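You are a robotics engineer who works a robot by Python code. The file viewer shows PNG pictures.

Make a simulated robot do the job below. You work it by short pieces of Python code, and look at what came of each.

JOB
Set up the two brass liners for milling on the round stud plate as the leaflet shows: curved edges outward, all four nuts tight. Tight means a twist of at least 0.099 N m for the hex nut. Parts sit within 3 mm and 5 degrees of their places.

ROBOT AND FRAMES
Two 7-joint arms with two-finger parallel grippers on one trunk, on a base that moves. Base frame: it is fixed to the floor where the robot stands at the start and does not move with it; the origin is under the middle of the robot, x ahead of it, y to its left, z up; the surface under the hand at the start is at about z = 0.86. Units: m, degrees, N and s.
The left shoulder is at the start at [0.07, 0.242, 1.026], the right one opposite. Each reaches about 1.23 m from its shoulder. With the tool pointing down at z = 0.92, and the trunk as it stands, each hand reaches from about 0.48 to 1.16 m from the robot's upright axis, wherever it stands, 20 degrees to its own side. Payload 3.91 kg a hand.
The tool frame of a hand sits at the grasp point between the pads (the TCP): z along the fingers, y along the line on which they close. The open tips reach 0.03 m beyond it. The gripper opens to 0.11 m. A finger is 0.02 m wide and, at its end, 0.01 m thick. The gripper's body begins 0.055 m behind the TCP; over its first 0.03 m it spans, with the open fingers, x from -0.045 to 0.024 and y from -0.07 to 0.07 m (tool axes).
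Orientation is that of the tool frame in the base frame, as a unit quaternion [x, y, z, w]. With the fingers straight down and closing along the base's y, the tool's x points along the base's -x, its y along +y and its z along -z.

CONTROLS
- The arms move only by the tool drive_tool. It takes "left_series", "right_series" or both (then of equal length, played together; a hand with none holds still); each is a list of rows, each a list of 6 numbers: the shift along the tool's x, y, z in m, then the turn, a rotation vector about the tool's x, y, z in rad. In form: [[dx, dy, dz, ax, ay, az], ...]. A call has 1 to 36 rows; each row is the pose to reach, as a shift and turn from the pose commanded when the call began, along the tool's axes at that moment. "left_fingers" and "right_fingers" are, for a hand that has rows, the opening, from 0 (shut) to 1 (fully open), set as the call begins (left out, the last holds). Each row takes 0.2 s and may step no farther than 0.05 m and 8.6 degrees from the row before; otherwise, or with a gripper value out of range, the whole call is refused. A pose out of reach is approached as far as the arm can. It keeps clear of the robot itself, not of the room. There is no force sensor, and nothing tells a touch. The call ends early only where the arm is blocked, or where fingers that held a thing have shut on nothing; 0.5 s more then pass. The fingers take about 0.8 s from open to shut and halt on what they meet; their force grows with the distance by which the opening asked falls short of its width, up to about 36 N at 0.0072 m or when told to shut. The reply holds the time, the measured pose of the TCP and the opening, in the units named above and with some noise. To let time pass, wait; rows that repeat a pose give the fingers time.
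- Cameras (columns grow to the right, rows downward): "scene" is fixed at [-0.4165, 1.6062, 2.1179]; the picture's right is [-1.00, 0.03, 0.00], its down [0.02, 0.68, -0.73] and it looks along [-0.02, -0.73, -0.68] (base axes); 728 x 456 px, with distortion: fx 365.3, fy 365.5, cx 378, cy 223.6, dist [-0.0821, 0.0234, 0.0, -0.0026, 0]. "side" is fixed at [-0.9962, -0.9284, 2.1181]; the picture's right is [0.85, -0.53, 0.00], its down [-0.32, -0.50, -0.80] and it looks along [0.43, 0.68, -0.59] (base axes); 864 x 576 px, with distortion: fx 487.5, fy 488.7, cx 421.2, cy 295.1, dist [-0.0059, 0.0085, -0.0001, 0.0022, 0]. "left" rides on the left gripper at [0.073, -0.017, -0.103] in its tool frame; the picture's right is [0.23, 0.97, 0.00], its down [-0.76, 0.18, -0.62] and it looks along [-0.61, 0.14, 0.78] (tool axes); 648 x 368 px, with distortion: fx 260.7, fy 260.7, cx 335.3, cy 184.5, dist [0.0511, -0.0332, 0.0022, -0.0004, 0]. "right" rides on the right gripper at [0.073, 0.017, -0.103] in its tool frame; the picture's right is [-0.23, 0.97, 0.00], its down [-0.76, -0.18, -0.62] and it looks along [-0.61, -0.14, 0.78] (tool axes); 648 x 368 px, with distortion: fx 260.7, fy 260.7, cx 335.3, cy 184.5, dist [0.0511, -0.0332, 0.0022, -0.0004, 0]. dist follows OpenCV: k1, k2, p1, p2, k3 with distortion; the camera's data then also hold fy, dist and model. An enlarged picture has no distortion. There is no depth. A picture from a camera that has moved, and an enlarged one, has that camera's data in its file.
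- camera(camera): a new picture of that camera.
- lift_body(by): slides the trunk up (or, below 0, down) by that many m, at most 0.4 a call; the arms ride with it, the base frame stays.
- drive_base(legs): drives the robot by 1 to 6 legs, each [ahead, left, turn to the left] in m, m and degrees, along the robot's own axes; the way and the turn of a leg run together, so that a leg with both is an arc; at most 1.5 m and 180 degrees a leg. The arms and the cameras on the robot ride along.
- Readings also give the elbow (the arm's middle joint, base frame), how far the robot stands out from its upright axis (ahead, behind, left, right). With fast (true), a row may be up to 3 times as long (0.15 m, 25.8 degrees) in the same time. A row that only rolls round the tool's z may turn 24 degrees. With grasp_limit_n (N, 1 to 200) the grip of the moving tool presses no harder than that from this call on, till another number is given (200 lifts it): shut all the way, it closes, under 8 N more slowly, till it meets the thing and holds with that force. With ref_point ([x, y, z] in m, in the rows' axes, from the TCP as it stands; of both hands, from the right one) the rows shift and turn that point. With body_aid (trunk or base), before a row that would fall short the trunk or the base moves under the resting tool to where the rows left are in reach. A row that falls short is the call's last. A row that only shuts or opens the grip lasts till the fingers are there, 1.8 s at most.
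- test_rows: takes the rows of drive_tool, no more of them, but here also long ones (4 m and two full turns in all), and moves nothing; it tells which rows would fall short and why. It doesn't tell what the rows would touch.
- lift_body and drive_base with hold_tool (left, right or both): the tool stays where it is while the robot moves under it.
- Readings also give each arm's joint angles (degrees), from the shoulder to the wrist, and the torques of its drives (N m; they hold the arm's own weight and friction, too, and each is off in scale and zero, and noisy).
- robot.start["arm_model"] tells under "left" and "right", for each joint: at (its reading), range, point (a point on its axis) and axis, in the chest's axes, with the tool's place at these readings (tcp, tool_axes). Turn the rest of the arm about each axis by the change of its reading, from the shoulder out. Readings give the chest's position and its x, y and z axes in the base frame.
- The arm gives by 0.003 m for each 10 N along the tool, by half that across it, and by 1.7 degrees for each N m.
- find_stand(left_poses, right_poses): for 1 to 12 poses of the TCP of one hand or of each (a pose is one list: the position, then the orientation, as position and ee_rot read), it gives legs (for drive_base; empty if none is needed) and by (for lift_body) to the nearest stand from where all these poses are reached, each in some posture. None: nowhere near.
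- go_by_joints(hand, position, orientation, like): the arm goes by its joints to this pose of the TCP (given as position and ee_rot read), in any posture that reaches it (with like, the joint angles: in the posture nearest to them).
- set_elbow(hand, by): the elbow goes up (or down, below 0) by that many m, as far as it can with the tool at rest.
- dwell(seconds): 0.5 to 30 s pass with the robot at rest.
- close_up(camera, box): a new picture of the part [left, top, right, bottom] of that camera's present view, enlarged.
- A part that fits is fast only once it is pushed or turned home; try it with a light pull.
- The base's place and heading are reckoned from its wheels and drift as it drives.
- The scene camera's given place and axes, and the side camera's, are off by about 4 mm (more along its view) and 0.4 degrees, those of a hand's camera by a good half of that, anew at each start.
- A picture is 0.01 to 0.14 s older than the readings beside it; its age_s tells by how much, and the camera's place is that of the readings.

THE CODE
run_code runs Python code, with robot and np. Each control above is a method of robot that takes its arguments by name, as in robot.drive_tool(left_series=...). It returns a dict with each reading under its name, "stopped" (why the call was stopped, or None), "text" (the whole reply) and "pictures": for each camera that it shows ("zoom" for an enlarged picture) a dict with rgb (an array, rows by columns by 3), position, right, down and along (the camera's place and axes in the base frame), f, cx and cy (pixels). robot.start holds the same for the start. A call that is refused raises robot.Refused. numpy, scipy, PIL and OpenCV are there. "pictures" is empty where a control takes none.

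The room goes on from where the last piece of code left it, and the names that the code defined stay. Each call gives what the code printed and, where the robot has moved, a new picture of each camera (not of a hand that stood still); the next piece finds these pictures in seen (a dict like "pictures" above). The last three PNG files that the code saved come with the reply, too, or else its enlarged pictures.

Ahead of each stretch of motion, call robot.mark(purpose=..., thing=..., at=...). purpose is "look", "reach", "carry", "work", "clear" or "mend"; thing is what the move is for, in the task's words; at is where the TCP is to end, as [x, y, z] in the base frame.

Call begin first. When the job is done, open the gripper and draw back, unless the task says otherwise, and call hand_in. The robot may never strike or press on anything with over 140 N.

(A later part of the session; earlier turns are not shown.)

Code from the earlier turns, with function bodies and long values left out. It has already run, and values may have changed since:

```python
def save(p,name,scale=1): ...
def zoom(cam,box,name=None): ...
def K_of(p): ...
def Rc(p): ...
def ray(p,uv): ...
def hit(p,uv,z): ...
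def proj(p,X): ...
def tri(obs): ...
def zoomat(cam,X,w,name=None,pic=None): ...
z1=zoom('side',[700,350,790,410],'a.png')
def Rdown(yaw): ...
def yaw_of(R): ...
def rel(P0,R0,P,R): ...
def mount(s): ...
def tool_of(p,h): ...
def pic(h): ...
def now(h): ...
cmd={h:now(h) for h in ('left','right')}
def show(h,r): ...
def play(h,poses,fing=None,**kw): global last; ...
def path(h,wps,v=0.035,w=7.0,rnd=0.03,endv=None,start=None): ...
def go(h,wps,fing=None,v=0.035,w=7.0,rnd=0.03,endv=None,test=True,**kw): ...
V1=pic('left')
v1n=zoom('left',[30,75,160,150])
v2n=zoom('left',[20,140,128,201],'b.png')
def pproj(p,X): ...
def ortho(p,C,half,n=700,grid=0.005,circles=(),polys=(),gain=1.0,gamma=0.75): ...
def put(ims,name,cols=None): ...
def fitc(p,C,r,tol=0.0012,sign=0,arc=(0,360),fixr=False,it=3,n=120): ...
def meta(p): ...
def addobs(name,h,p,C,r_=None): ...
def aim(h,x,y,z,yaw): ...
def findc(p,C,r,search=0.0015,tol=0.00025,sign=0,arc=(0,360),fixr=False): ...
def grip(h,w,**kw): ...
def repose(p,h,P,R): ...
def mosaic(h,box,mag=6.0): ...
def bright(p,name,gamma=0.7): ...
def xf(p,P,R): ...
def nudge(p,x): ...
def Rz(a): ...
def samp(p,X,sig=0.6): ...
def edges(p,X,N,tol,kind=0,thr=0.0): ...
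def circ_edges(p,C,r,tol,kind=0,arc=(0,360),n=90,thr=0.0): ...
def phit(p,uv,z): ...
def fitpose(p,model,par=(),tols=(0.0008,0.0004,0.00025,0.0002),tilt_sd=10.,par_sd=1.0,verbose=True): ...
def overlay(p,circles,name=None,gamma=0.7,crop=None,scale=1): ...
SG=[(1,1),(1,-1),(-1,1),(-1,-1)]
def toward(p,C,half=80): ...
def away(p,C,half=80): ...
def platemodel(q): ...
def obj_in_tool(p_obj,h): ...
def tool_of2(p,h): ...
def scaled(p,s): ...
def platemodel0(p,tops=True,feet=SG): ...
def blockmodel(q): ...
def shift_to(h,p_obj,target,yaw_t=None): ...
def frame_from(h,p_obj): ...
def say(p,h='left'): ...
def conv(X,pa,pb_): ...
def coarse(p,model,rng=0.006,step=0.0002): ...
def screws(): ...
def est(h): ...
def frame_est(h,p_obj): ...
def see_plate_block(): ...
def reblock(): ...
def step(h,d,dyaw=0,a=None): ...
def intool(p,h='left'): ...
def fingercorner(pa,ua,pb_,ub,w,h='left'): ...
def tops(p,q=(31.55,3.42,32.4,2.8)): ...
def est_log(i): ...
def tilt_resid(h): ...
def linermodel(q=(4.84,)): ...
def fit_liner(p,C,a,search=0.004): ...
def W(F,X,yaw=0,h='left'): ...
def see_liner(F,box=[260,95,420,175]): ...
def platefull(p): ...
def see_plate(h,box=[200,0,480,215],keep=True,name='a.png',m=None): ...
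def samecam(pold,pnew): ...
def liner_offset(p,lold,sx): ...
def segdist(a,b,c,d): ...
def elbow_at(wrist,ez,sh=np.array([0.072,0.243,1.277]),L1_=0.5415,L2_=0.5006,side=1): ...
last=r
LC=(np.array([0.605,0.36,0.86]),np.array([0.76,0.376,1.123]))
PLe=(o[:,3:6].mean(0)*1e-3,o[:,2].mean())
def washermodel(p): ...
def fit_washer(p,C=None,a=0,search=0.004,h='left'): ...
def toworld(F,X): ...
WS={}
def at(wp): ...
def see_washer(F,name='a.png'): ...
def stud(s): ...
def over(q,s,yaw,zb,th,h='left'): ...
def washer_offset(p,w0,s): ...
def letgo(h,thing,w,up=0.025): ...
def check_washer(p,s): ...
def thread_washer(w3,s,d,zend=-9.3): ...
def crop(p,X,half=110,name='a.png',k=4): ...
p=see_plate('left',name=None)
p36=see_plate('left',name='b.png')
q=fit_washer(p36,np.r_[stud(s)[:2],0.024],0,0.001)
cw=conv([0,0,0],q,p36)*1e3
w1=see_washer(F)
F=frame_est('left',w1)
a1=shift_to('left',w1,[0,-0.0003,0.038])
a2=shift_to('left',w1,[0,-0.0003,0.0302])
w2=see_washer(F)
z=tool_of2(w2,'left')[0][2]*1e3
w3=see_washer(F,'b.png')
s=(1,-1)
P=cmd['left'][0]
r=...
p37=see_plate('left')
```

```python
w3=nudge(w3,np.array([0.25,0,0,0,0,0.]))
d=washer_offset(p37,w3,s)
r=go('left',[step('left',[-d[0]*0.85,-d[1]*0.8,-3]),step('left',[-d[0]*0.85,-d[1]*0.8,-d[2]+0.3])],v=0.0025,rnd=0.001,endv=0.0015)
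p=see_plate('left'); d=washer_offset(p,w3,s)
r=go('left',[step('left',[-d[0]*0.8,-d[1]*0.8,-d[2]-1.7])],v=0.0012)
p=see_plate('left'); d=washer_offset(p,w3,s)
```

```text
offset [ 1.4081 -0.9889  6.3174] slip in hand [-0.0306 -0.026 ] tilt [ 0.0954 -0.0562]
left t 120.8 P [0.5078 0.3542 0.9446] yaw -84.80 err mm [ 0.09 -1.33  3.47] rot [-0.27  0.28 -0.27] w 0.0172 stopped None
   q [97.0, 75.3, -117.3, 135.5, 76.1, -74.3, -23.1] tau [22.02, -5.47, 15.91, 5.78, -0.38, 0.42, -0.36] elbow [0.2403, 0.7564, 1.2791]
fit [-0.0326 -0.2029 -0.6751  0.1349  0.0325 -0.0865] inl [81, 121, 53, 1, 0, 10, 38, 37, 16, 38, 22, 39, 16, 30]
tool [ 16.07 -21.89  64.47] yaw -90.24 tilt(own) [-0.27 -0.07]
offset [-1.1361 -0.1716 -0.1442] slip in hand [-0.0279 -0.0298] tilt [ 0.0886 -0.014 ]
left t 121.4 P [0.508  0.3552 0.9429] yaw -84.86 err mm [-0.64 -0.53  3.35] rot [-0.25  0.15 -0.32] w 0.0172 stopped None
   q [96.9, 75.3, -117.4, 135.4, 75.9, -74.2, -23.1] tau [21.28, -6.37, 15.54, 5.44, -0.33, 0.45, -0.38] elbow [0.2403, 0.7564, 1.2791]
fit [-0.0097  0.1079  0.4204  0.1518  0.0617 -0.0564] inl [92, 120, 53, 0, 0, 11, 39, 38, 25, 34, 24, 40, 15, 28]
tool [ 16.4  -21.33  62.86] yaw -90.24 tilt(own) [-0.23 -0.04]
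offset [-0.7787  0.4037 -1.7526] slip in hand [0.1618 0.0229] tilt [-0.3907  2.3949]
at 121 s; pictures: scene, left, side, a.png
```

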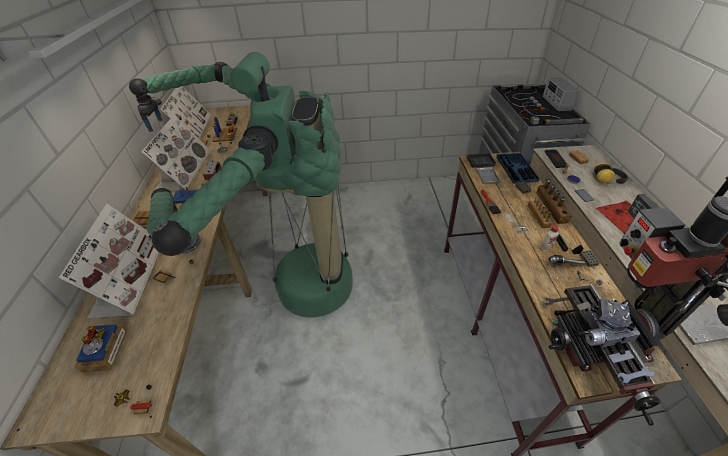

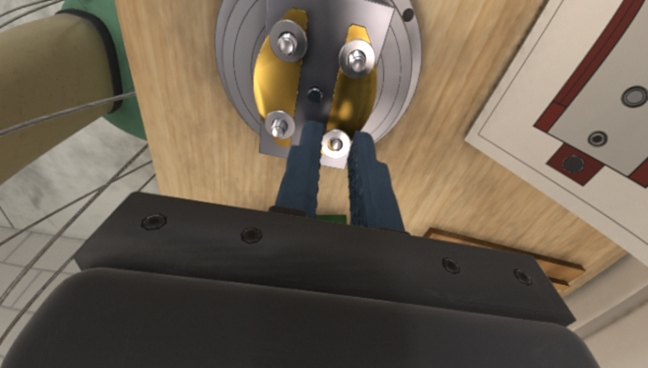

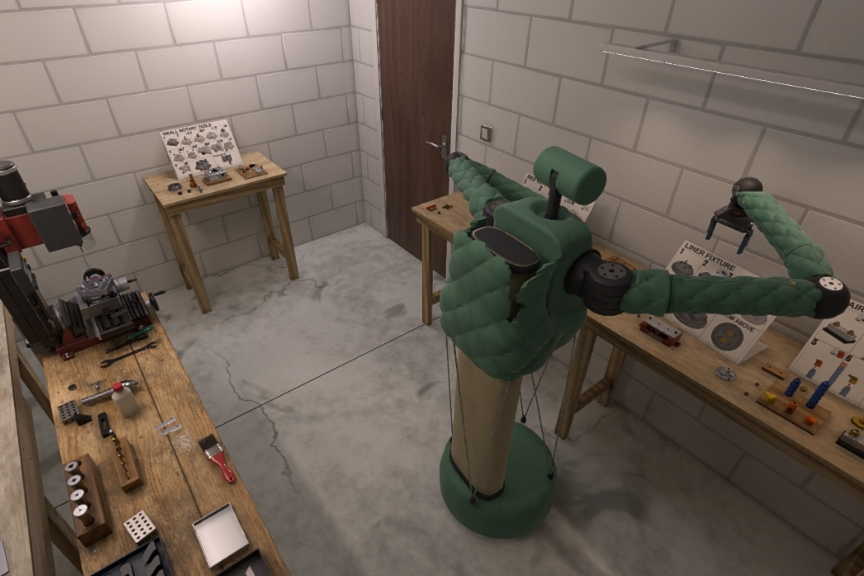

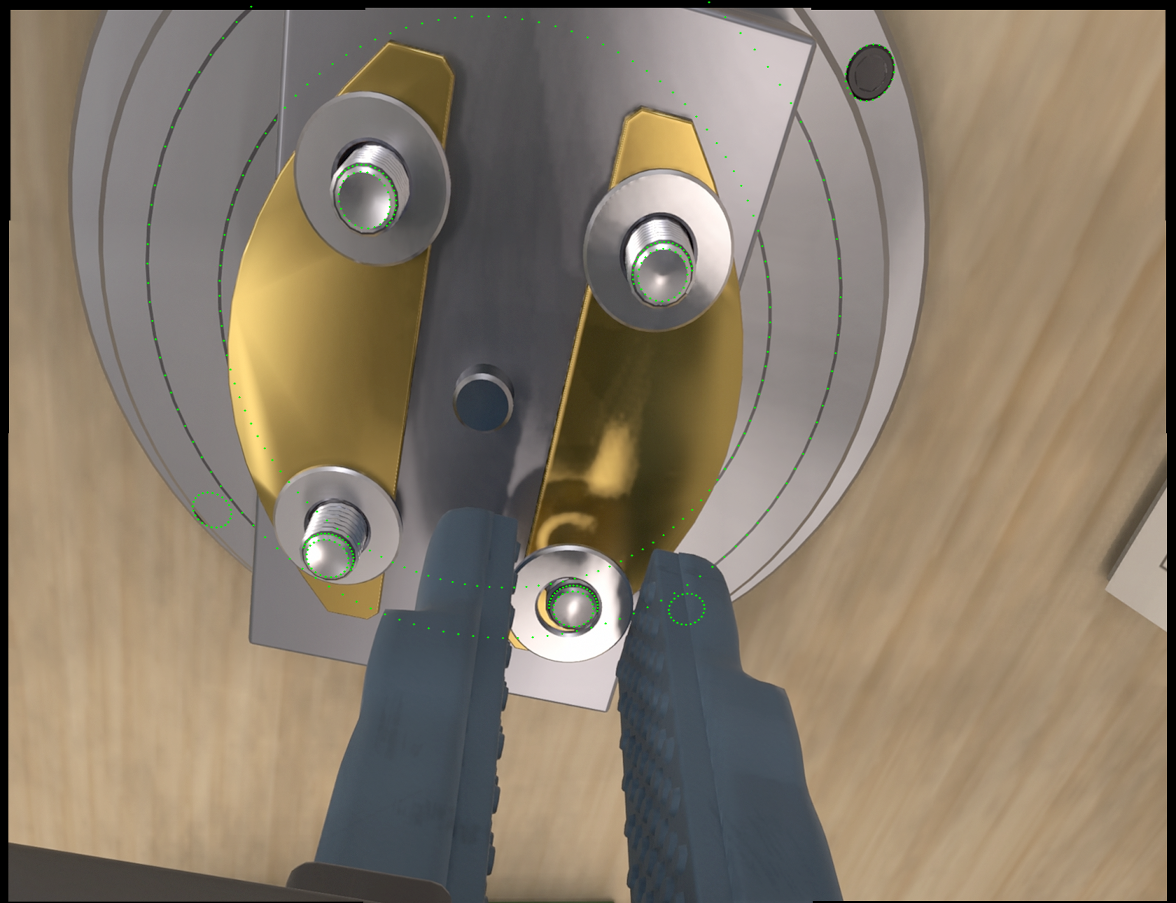

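```python
r=go('left',[step('left',[0.85,-0.25,-0.1]),step('left',[0.85,-0.25,-1.0])],v=0.001,rnd=0.0003)
p=see_plate('left'); d=washer_offset(p,w3,s)
if np.hypot(*d[:2])<0.45:
    r=go('left',[step('left',[-d[0]*0.7,-d[1]*0.7,-1.8])],v=0.001)
    p=see_plate('left'); d=washer_offset(p,w3,s)
_=crop(p,stud(s),name='b.png')
```

```text
left t 122.0 P [0.5081 0.3552 0.9429] yaw -84.85 err mm [-1.38 -0.38  4.27] rot [-0.26  0.14 -0.32] w 0.0172 stopped None
   q [96.9, 75.3, -117.4, 135.4, 75.9, -74.1, -23.1] tau [20.63, -6.65, 15.35, 5.53, -0.44, 0.47, -0.49] elbow [0.2403, 0.7564, 1.2791]
fit [-0.0603  0.1334  0.4418  0.1419  0.0546 -0.0558] inl [84, 118, 53, 3, 0, 11, 39, 37, 21, 36, 26, 39, 16, 29]
tool [ 16.45 -21.37  62.8 ] yaw -90.23 tilt(own) [-0.22 -0.06]
offset [-0.7213  0.3603 -1.8155] slip in hand [0.1619 0.0297] tilt [-0.3904  2.3967]
at 122 s; pictures: scene, side, a.png, b.png
```

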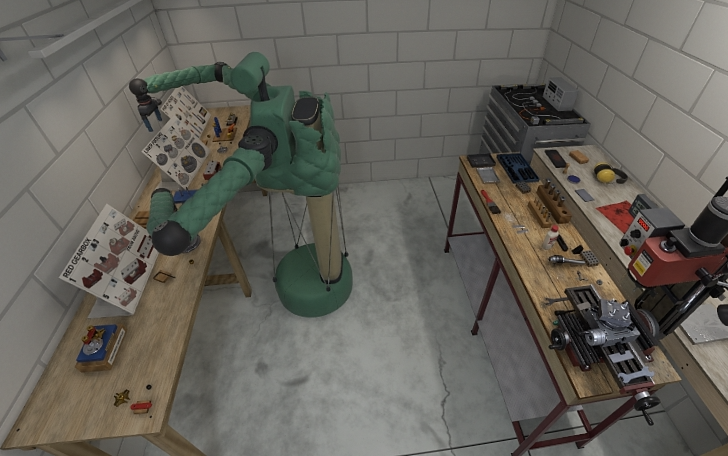

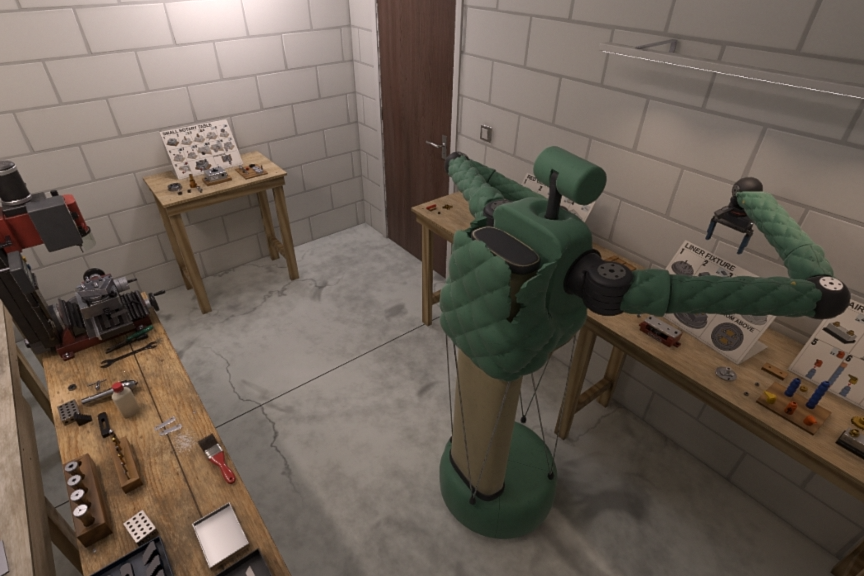

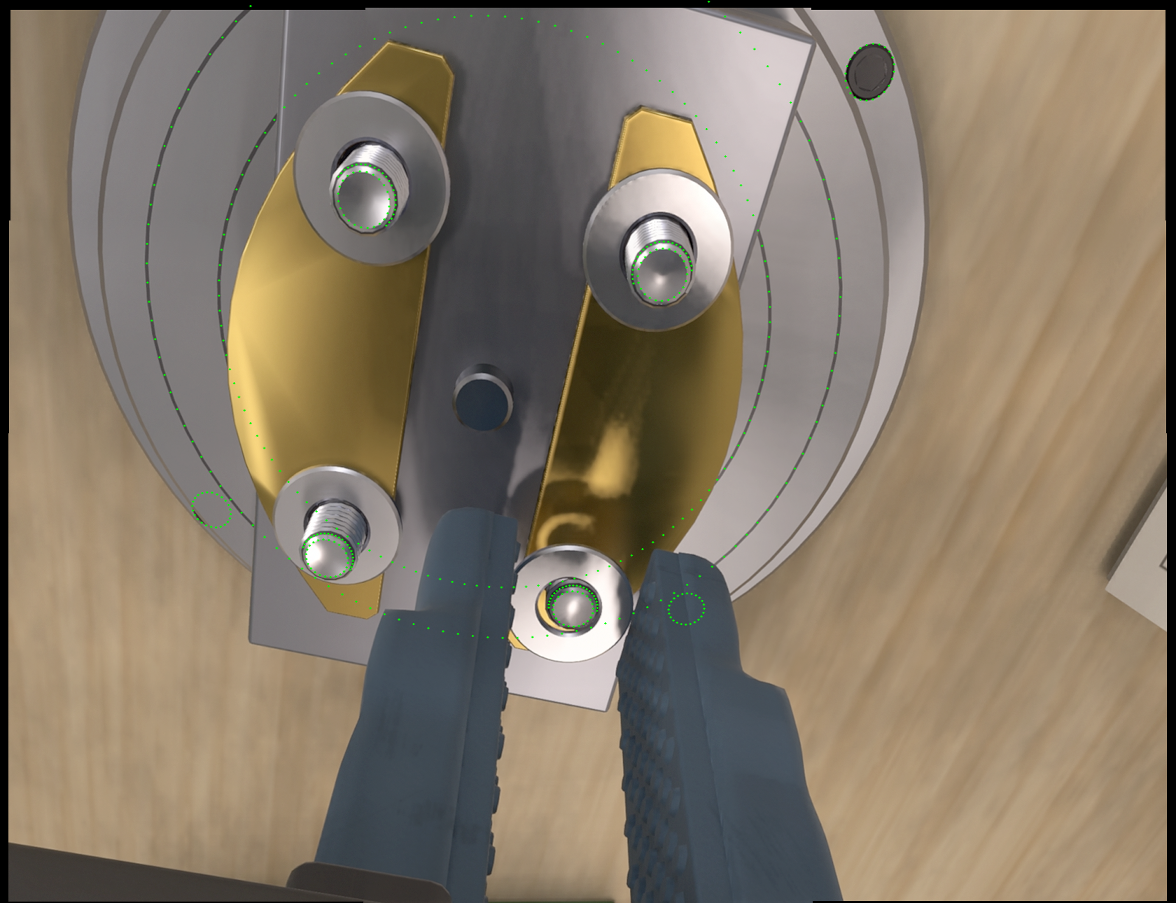

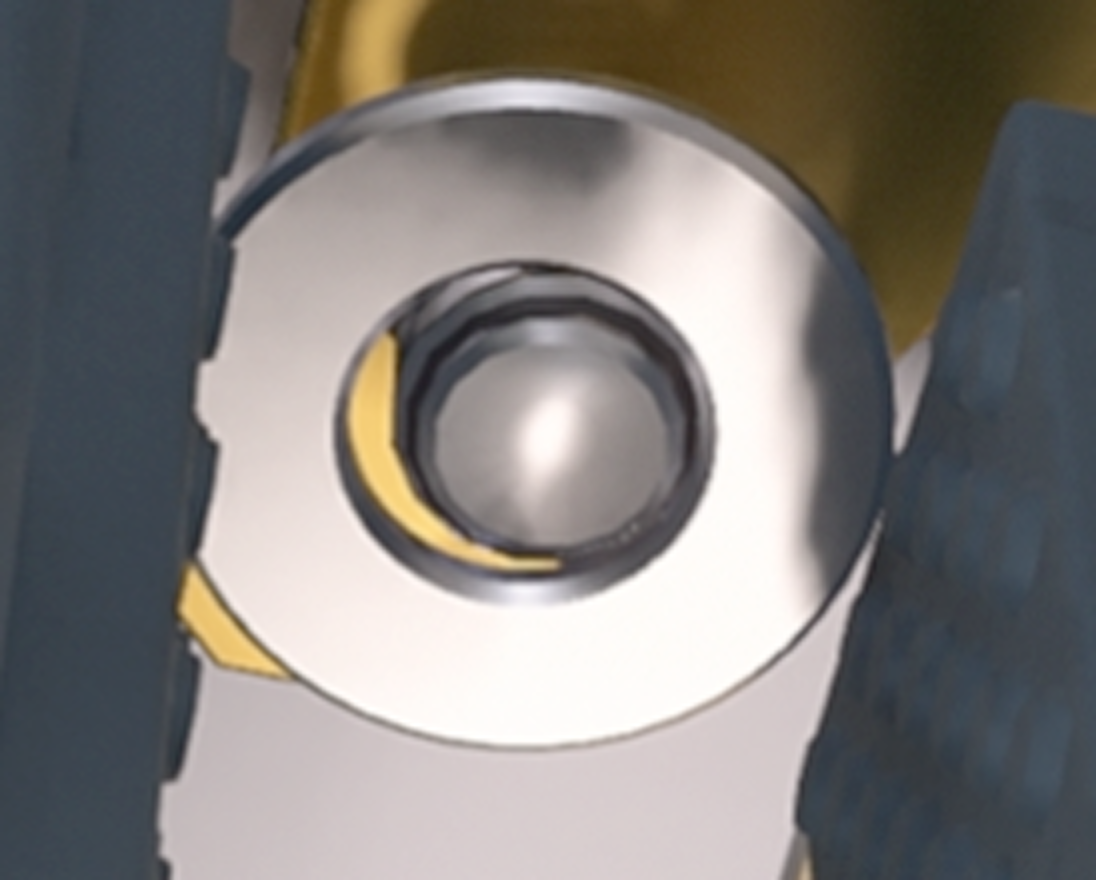

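```python
r=go('left',[step('left',[0.7,-0.1,0.8])],v=0.001)
p=see_plate('left'); d=washer_offset(p,w3,s)
if np.hypot(*d[:2])<0.5:
    r=go('left',[step('left',[-d[0]*0.7,-d[1]*0.7,-1.8])],v=0.001)
    p=see_plate('left'); d=washer_offset(p,w3,s)
_=crop(p,stud(s),name='b.png')
```

```text
left t 122.8 P [0.5082 0.355  0.9428] yaw -84.93 err mm [-2.   -0.48  3.36] rot [-0.21  0.48 -0.4 ] w 0.0172 stopped None
   q [96.8, 75.2, -117.3, 135.1, 76.1, -74.1, -23.3] tau [23.37, -5.85, 16.86, 4.41, -0.72, 0.53, -0.38] elbow [0.2387, 0.7595, 1.2791]
fit [ 0.1282 -0.1185 -0.702   0.0921  0.0005 -0.0418] inl [86, 118, 55, 5, 0, 12, 40, 36, 23, 28, 24, 40, 15, 28]
tool [ 17.74 -21.32  62.38] yaw -90.26 tilt(own) [-0.38 -0.1 ]
offset [ 0.4797  0.3812 -2.2252] slip in hand [0.1726 0.0125] tilt [-0.3511  2.7507]
at 123 s; pictures: scene, side, a.png, b.png
```

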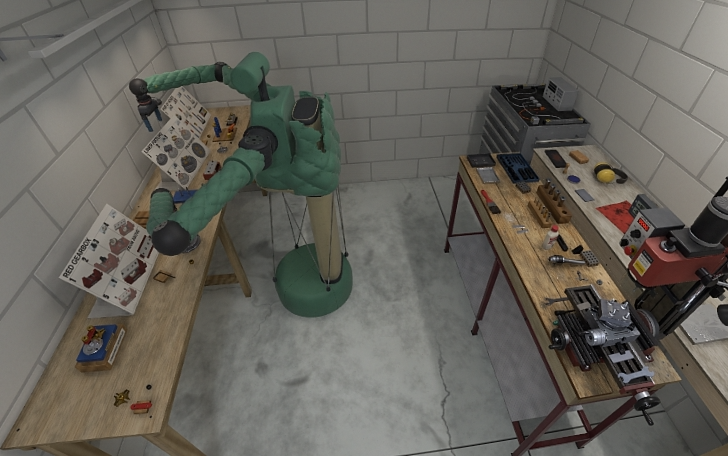

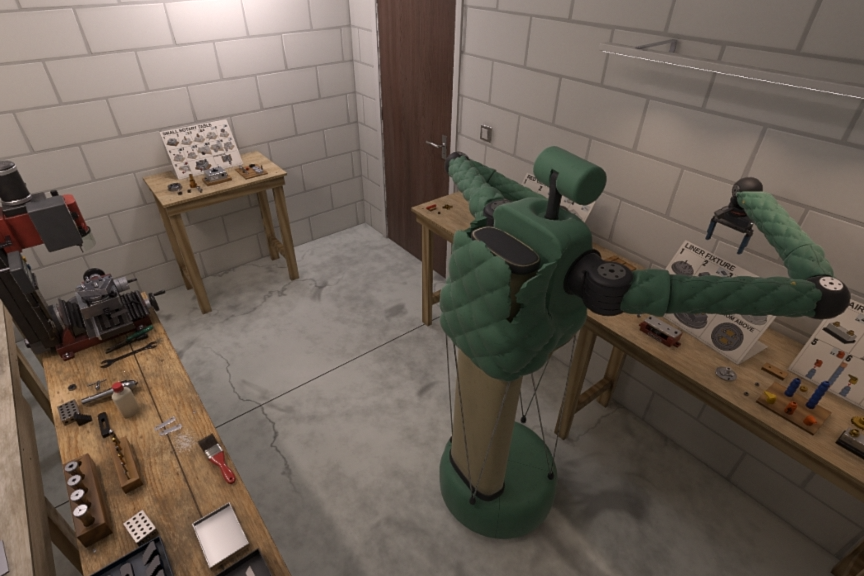

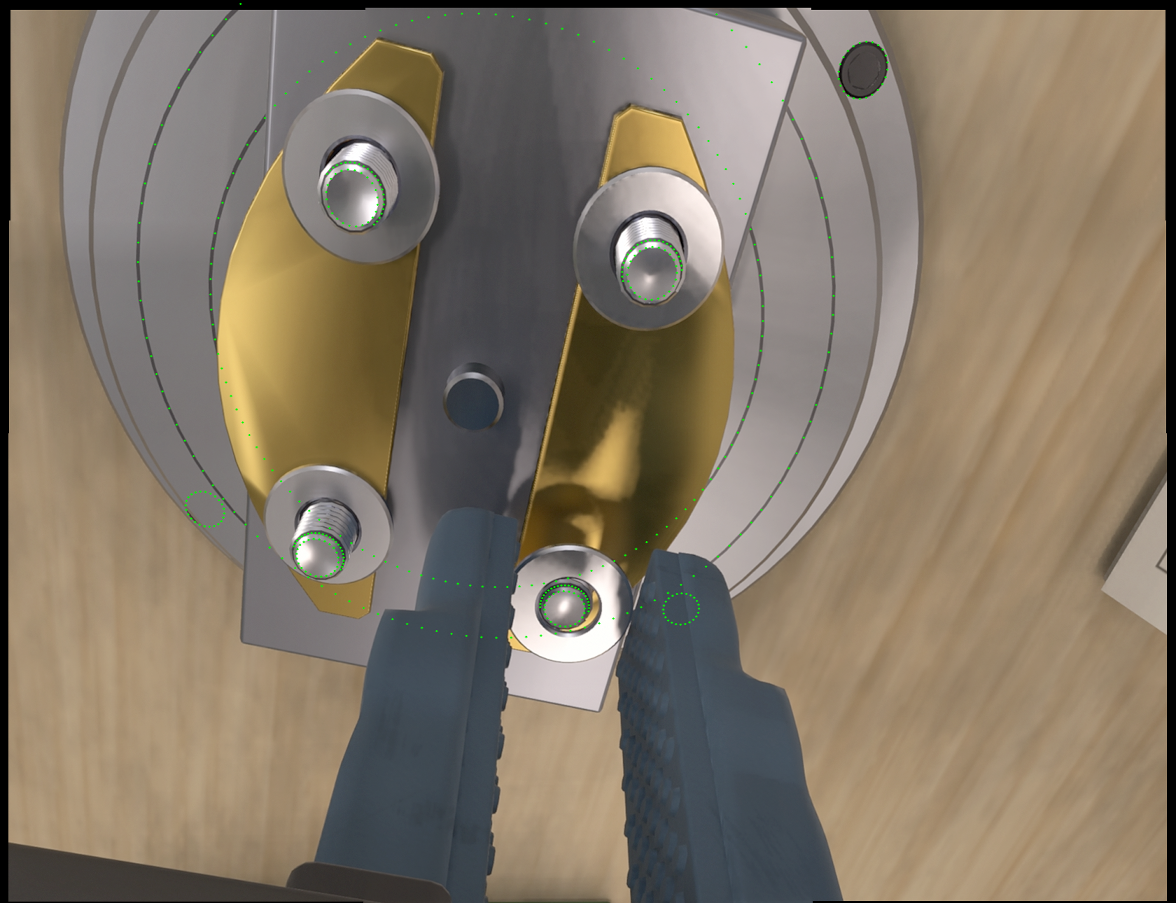

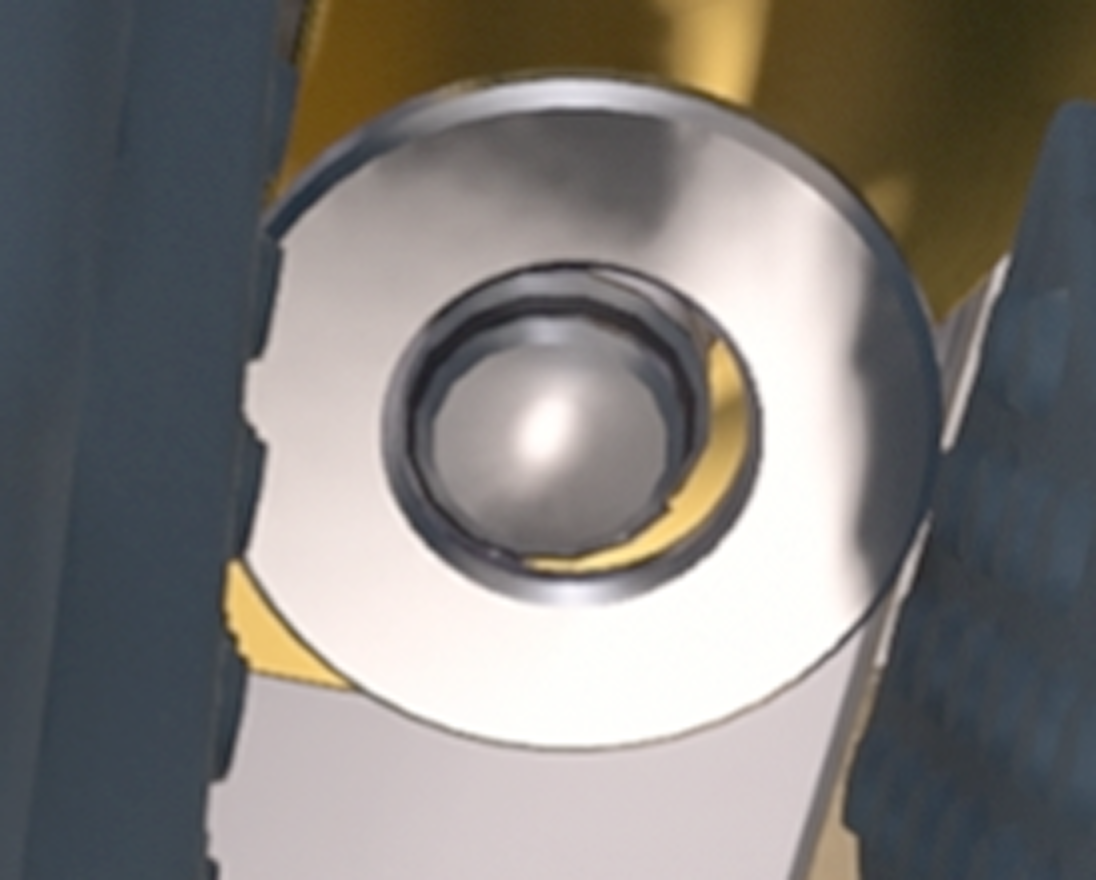

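```python
r=go('left',[step('left',[-0.6,-0.15,-0.4]),step('left',[-0.6,-0.15,-2.0])],v=0.001,rnd=0.0003)
p=see_plate('left'); d=washer_offset(p,w3,s)
if d[2]<-3.6:
    r=go('left',[step('left',[-d[0]*0.7,-(d[1]-0.17)*0.7,-9.2-d[2]])],v=0.002)
    p=see_plate('left'); d=washer_offset(p,w3,s)
_=crop(p,stud(s),name='b.png')
```

```text
left t 123.6 P [0.509  0.3559 0.9399] yaw -84.79 err mm [-0.64  0.56  2.46] rot [-0.22  0.25 -0.26] w 0.0172 stopped None
   q [96.6, 75.1, -117.4, 135.1, 75.8, -73.9, -23.1] tau [22.17, -5.56, 16.04, 5.16, -0.47, 0.53, -0.49] elbow [0.2404, 0.7547, 1.2797]
fit [-0.104   0.0685  0.2637  0.1092  0.0549 -0.09  ] inl [82, 119, 53, 5, 0, 11, 40, 37, 22, 25, 25, 40, 16, 29]
tool [ 17.69 -21.51  60.28] yaw -90.24 tilt(own) [-0.28 -0.06]
offset [ 0.4782  0.2146 -4.3339] slip in hand [0.1797 0.0186] tilt [-0.3321  2.7421]
left t 124.5 P [0.5077 0.3551 0.9357] yaw -84.86 err mm [-1.59 -0.13  3.17] rot [-0.23  0.2  -0.32] w 0.0172 stopped None
   q [96.2, 75.1, -117.5, 135.1, 75.2, -73.6, -23.0] tau [21.46, -5.46, 15.42, 5.77, -0.49, 0.23, -0.35] elbow [0.2405, 0.7564, 1.28]
fit [ 0.0246 -0.14   -0.247   0.1325  0.0065 -0.0391] inl [77, 121, 53, 0, 0, 10, 40, 37, 14, 28, 26, 40, 16, 28]
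tool [ 16.87 -21.1   55.64] yaw -90.22 tilt(own) [-0.25 -0.09]
offset [-0.3168  0.612  -8.9663] slip in hand [0.2076 0.0285] tilt [-0.3423  3.2164]
at 124 s; pictures: scene, left, side, a.png, b.png
```

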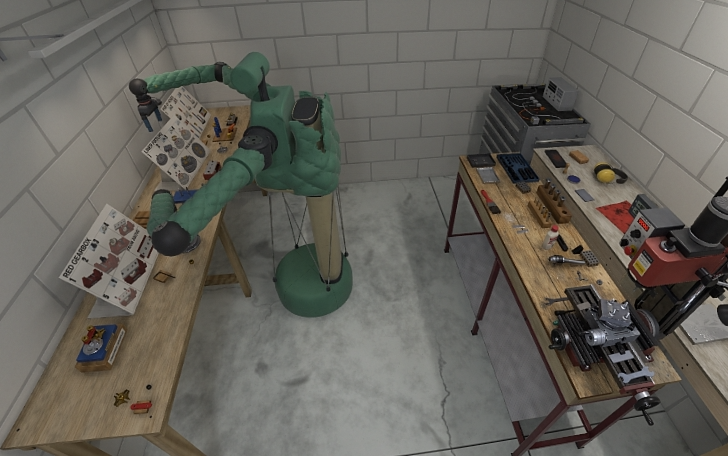

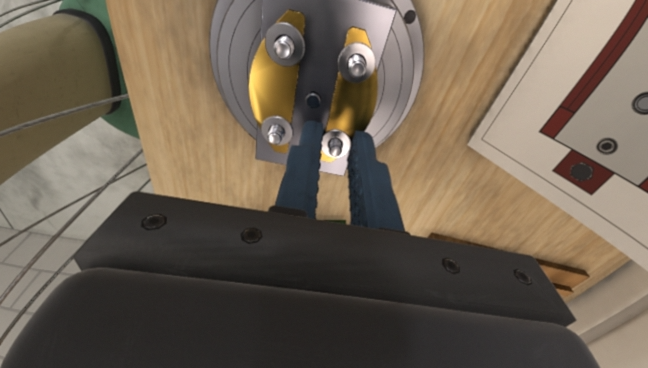

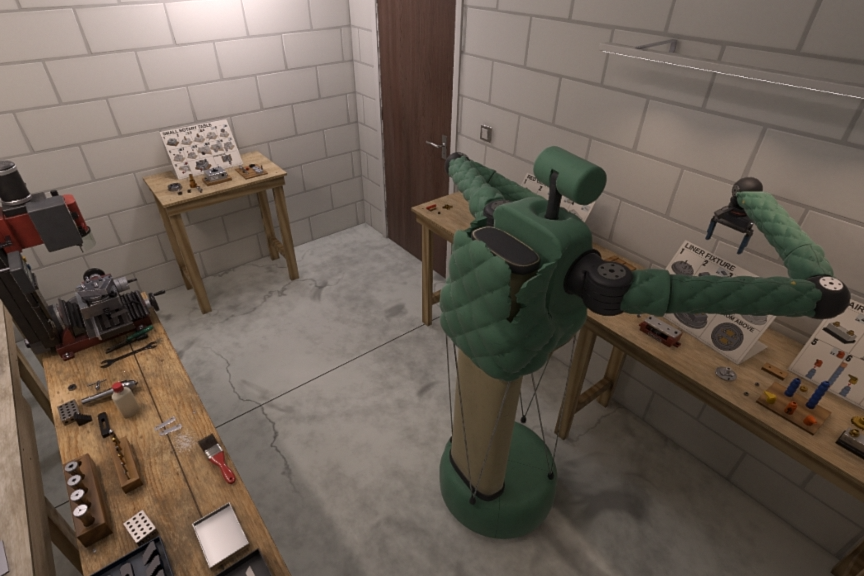

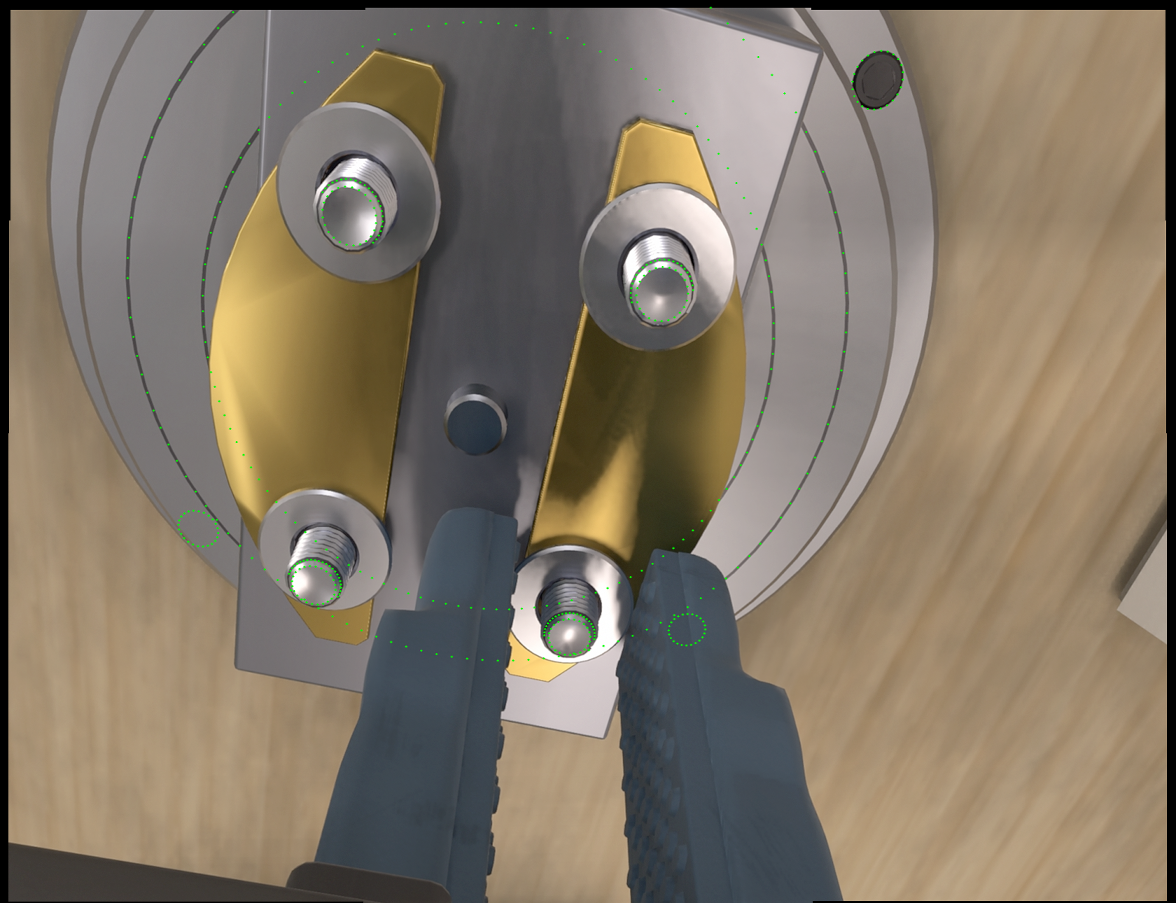

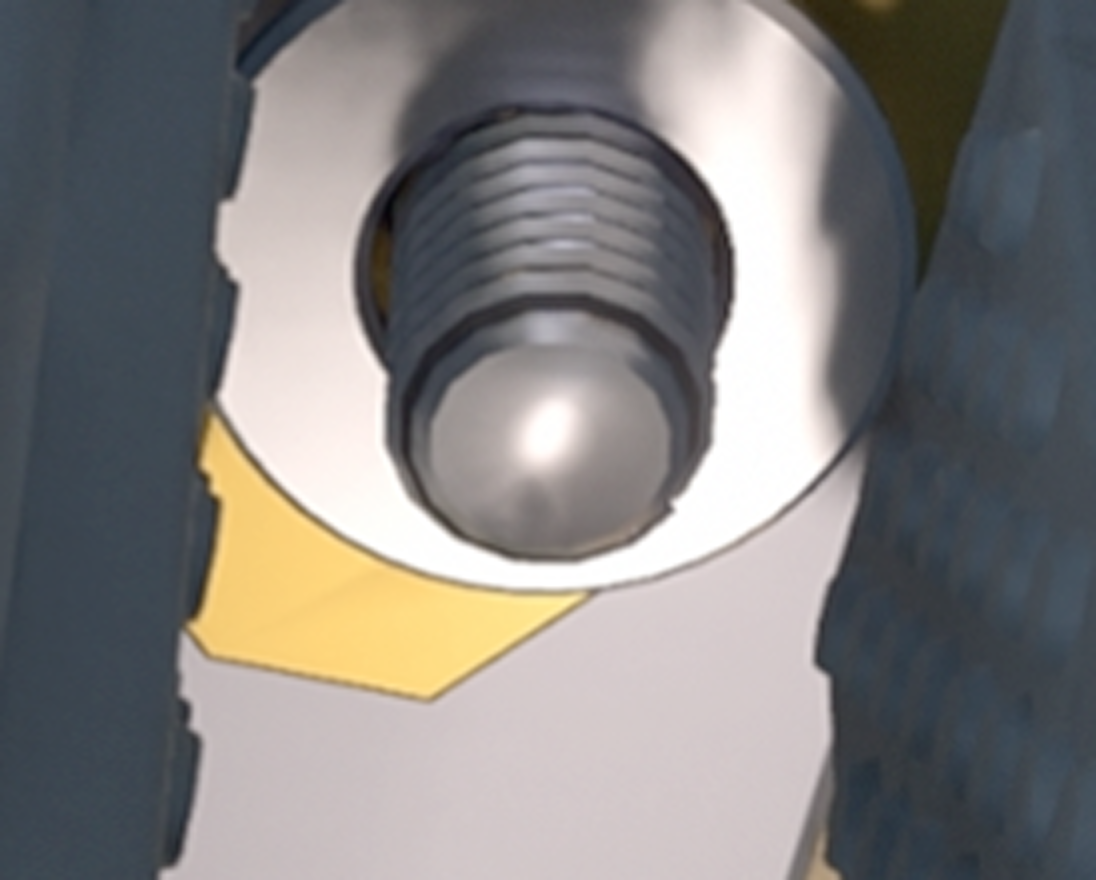

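```python
pA=repose(v1n,'left',*est_log(0)); pB=repose(v2n,'left',*est_log(1))
NA=hit(repose(V1,'left',*est_log(0)),(111,99),0.865); NB=phit(pB,(303,212),0.865); print(NA,NB)
NC=hit(z1,(552,323),0.8845); ND=hit(z1,(448,414),0.8845)
put([ortho(pA,NA,0.014,500,0.002,gain=1.3),ortho(pB,NB,0.014,500,0.002,gain=1.3),ortho(z1,NC,0.014,500,0.002,gain=1.3),ortho(z1,ND,0.014,500,0.002,gain=1.3)],'a.png',2)
P0,R0=cmd['left']
def test(h,wps):
    P0,R0=cmd[h]; return robot.test_rows(**{h+'_series':[rel(P0,R0,w[:3],Rdown(w[3])) for w in wps]})['text']
for s_ in SG:
    X=toworld(PLe,stud(s_)+[0,0,0.027])
    print(s_,test('left',[tuple(X)+(y,) for y in (-40,30,100,30,-40,-110,-170,-225)]))
print(now('right')[0],cmd['right'][0])
for s_ in SG:
    X=toworld(PLe,stud(s_)+[0,0,0.027])
    print(s_,test('right',[(0.55,-0.3,1.2,0),(0.53,-0.555,0.895,0),(0.48,-0.1,1.0,45),(X[0],X[1],0.98,90),tuple(X)+(90,)]))
```

```text
[0.5081 0.055  0.865 ] [ 0.5648 -0.0975  0.865 ]
(1, 1) left hand would fall short: row 3, 4 (row 3: joint 3, 7 at its end (1 is at the shoulder); short by 0.0 m and 31.0 degrees; another posture of the arm reaches the last pose; with body_aid the robot looks for a place from which the rows are in reach)
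(1, -1) left hand would fall short: row 3, 4 (row 3: joint 3, 7 at its end (1 is at the shoulder); short by 0.001 m and 23.0 degrees; another posture of the arm reaches the last pose; with body_aid the robot looks for a place from which the rows are in reach)
(-1, 1) left hand would fall short: row 3, 4 (row 3: joint 3, 7 at its end (1 is at the shoulder); short by 0.001 m and 29.0 degrees; another posture of the arm reaches the last pose; with body_aid the robot looks for a place from which the rows are in reach)
(-1, -1) left hand would fall short: row 3, 4 (row 3: joint 3, 7 at its end (1 is at the shoulder); short by 0.002 m and 20.0 degrees; another posture of the arm reaches the last pose; with body_aid the robot looks for a place from which the rows are in reach)
[ 0.7599 -0.2101  1.218 ] [ 0.7576 -0.2112  1.2175]
(1, 1) right hand would fall short: row 4, 5 (row 4: the arm would meet the other arm; short by 0.131 m and 12.0 degrees; the last pose is in reach with the trunk moved by -0.3 m; with body_aid the robot looks for a place from which the rows are in reach)
(1, -1) right hand would fall short: row 4, 5 (row 4: the arm would meet the other arm; short by 0.085 m and 9.0 degrees; the last pose is in reach with the trunk moved by -0.3 m; with body_aid the robot looks for a place from which the rows are in reach)
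(-1, 1) right hand would fall short: row 4, 5 (row 4: the arm would meet the other arm; short by 0.122 m and 11.0 degrees; the last pose is in reach with the trunk moved by -0.3 m; with body_aid the robot looks for a place from which the rows are in reach)
(-1, -1) right hand would fall short: row 4, 5 (row 4: the arm would meet the other arm; short by 0.077 m and 8.0 degrees; the last pose is in reach with the trunk moved by -0.3 m; with body_aid the robot looks for a place from which the rows are in reach)
at 124 s; pictures: scene, side, a.png
```

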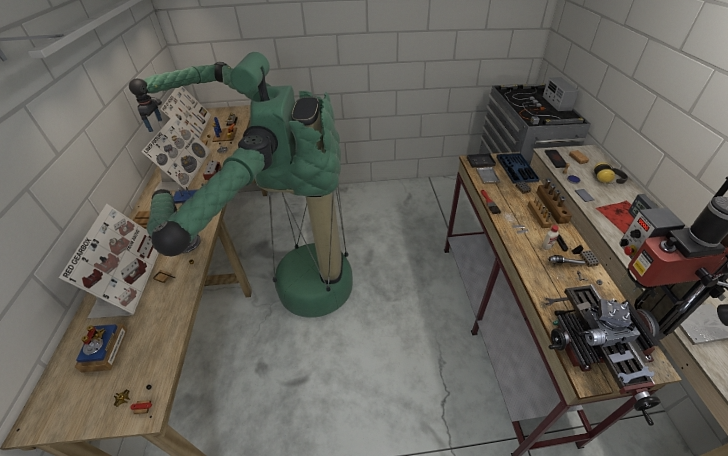

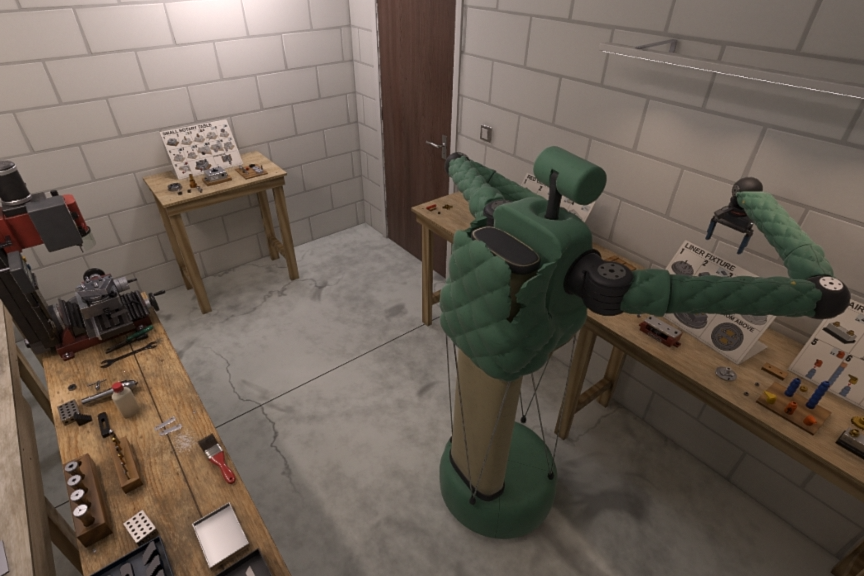

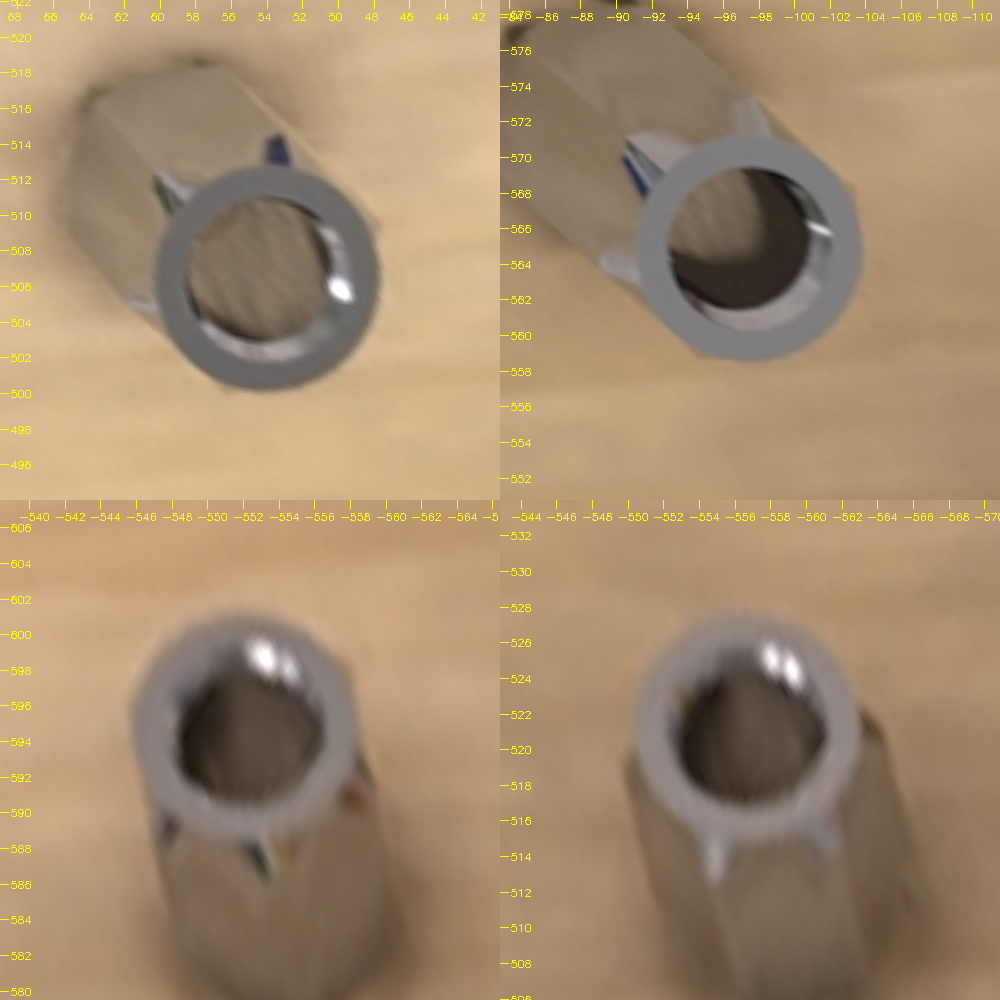

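```python
def rows_of(h,poses):
    P0,R0=cmd[h]; rows=[]; prev=np.zeros(3)
    for P,R in poses:
        v=np.array(rel(P0,R0,P,R)); n=np.linalg.norm(v[3:])
        u=v[3:]/n if n>1e-9 else (prev/np.linalg.norm(prev) if np.linalg.norm(prev)>1e-9 else np.array([0,0,1.]))
        v[3:]=min((u*(n+2*np.pi*k) for k in (-2,-1,0,1)),key=lambda c_:np.linalg.norm(c_-prev)); prev=v[3:].copy(); rows.append([float(x) for x in v])
    return rows
def play(h,poses,fing=None,**kw):
    global last
    a={h+'_series':rows_of(h,poses)}
    if fing is not None: a[h+'_fingers']=float(min(1,fing/0.11))
    r=robot.drive_tool(**a,**kw); last=r
    cmd[h]=(np.array(poses[-1][0],float),poses[-1][1]); show(h,r)
    if r['stopped']: print(r['text'])
    return r
def check(h,poses):
    t=robot.test_rows(**{h+'_series':rows_of(h,poses)})['text']; assert t.startswith('every row'),t
def go(h,wps,fing=None,v=0.035,w=7.0,rnd=0.03,endv=None,**kw):
    poses=path(h,wps,v,w,rnd,endv); assert len(poses)<=36,len(poses)
    check(h,poses); return play(h,poses,fing,**kw)
def test(h,wps): return robot.test_rows(**{h+'_series':rows_of(h,[(np.array(w[:3]),Rdown(w[3])) for w in wps])})['text']
for s_ in SG:
    X=toworld(PLe,stud(s_)+[0,0,0.027]); print(s_,test('left',[tuple(X)+(y,) for y in (-40,30,100,30,-40,-110,-170,-225)]))
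r=letgo('left','fourth washer',0.0245)
p38=see_plate('left',name='b.png')
for s_ in SG: check_washer(p38,s_)
F=(np.array([0.5065,0.054,0.8655]),-11.0)
robot.mark(purpose='reach',thing='first hex nut',at=at(W(F,[0,0,25.7])))
r=go('left',[(0.509,0.325,0.972,-79),(0.507,0.11,0.962,-20),W(F,[0,0,66]),W(F,[0,0,46])],fing=0.028,rnd=0.025,endv=0.003)
mN=mosaic('left',[280,100,388,175]); pN=repose(mN,'left',*est('left'))
c1=findc(pN,F[0],0.0063,0.005); c2=findc(pN,c1[0],0.0046,0.0005); print(c1,c2)
put(ortho(pN,c1[0],0.014,900,0.002,[(c1[0][0],c1[0][1],c1[1]),(c2[0][0],c2[0][1],c2[1])],gain=1.3),'a.png')
```

```text
(1, 1) every row is in reach
(1, -1) every row is in reach
(-1, 1) every row is in reach
(-1, -1) every row is in reach
left t 126.2 P [0.5078 0.3553 0.9597] yaw -84.34 err mm [-1.5  0.1  2.2] rot [0.11 0.06 0.2 ] w 0.0246 stopped None
   q [100.1, 75.7, -117.9, 136.1, 78.1, -75.7, -22.9] tau [17.57, -7.34, 17.29, 4.76, -0.69, 0.34, -0.43] elbow [0.2328, 0.7594, 1.2853]
fit [ 0.0036  0.0979  0.6983  0.0314  0.1207 -0.0116] inl [90, 128, 55, 9, 0, 16, 39, 31, 24, 30, 33, 39, 17, 27]
tool [ 16.75 -21.22  81.01] yaw -89.73 tilt(own) [-0.14  0.17]
fit [ 0.098  -0.2859 -0.3654 -0.0003 -0.0002  0.    ] inl [106, 71, 7, 28]
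tool [ -0.15 -43.84  56.64] yaw -89.73 tilt(own) [-0.14  0.17]
washer top at [16.902  22.6158 24.3654]
fit [-0.0172 -0.1945 -0.3903 -0.0001 -0.0002  0.0001] inl [120, 67, 6, 38]
tool [ 0.13  0.81 56.62] yaw -89.73 tilt(own) [-0.14  0.17]
washer top at [ 16.6172 -22.0355  24.3903]
fit [-0.1124 -0.0185 -0.0244  0.0001  0.0001  0.0001] inl [113, 56, 8, 38]
tool [ 34.14 -43.67  56.98] yaw -89.73 tilt(own) [-0.14  0.17]
washer top at [-17.3876  22.4485  24.0244]
fit [ 0.0346 -0.0741 -0.2525 -0.0002 -0.0003  0.0001] inl [118, 53, 2, 32]
tool [34.19  0.93 56.75] yaw -89.73 tilt(own) [-0.14  0.17]
washer top at [-17.4346 -22.1559  24.2525]
left t 130.2 P [0.5072 0.0566 0.9139] yaw -10.92 err mm [0.05 2.45 4.03] rot [ 0.05 -0.25  0.08] w 0.0276 stopped None
   q [87.3, 36.8, -109.8, 131.7, 73.0, -75.9, 86.7] tau [36.63, -2.06, 16.39, 6.56, -0.47, 0.54, -0.46] elbow [0.5216, 0.5381, 1.2415]
(array([0.5065, 0.0551, 0.8655]), np.float64(0.006393798799216184), np.float64(0.8166666666666667)) (array([0.5065, 0.0551, 0.8655]), np.float64(0.00459742447097594), np.float64(0.8833333333333333))
at 130 s; pictures: scene, left, side, b.png, a.png
```

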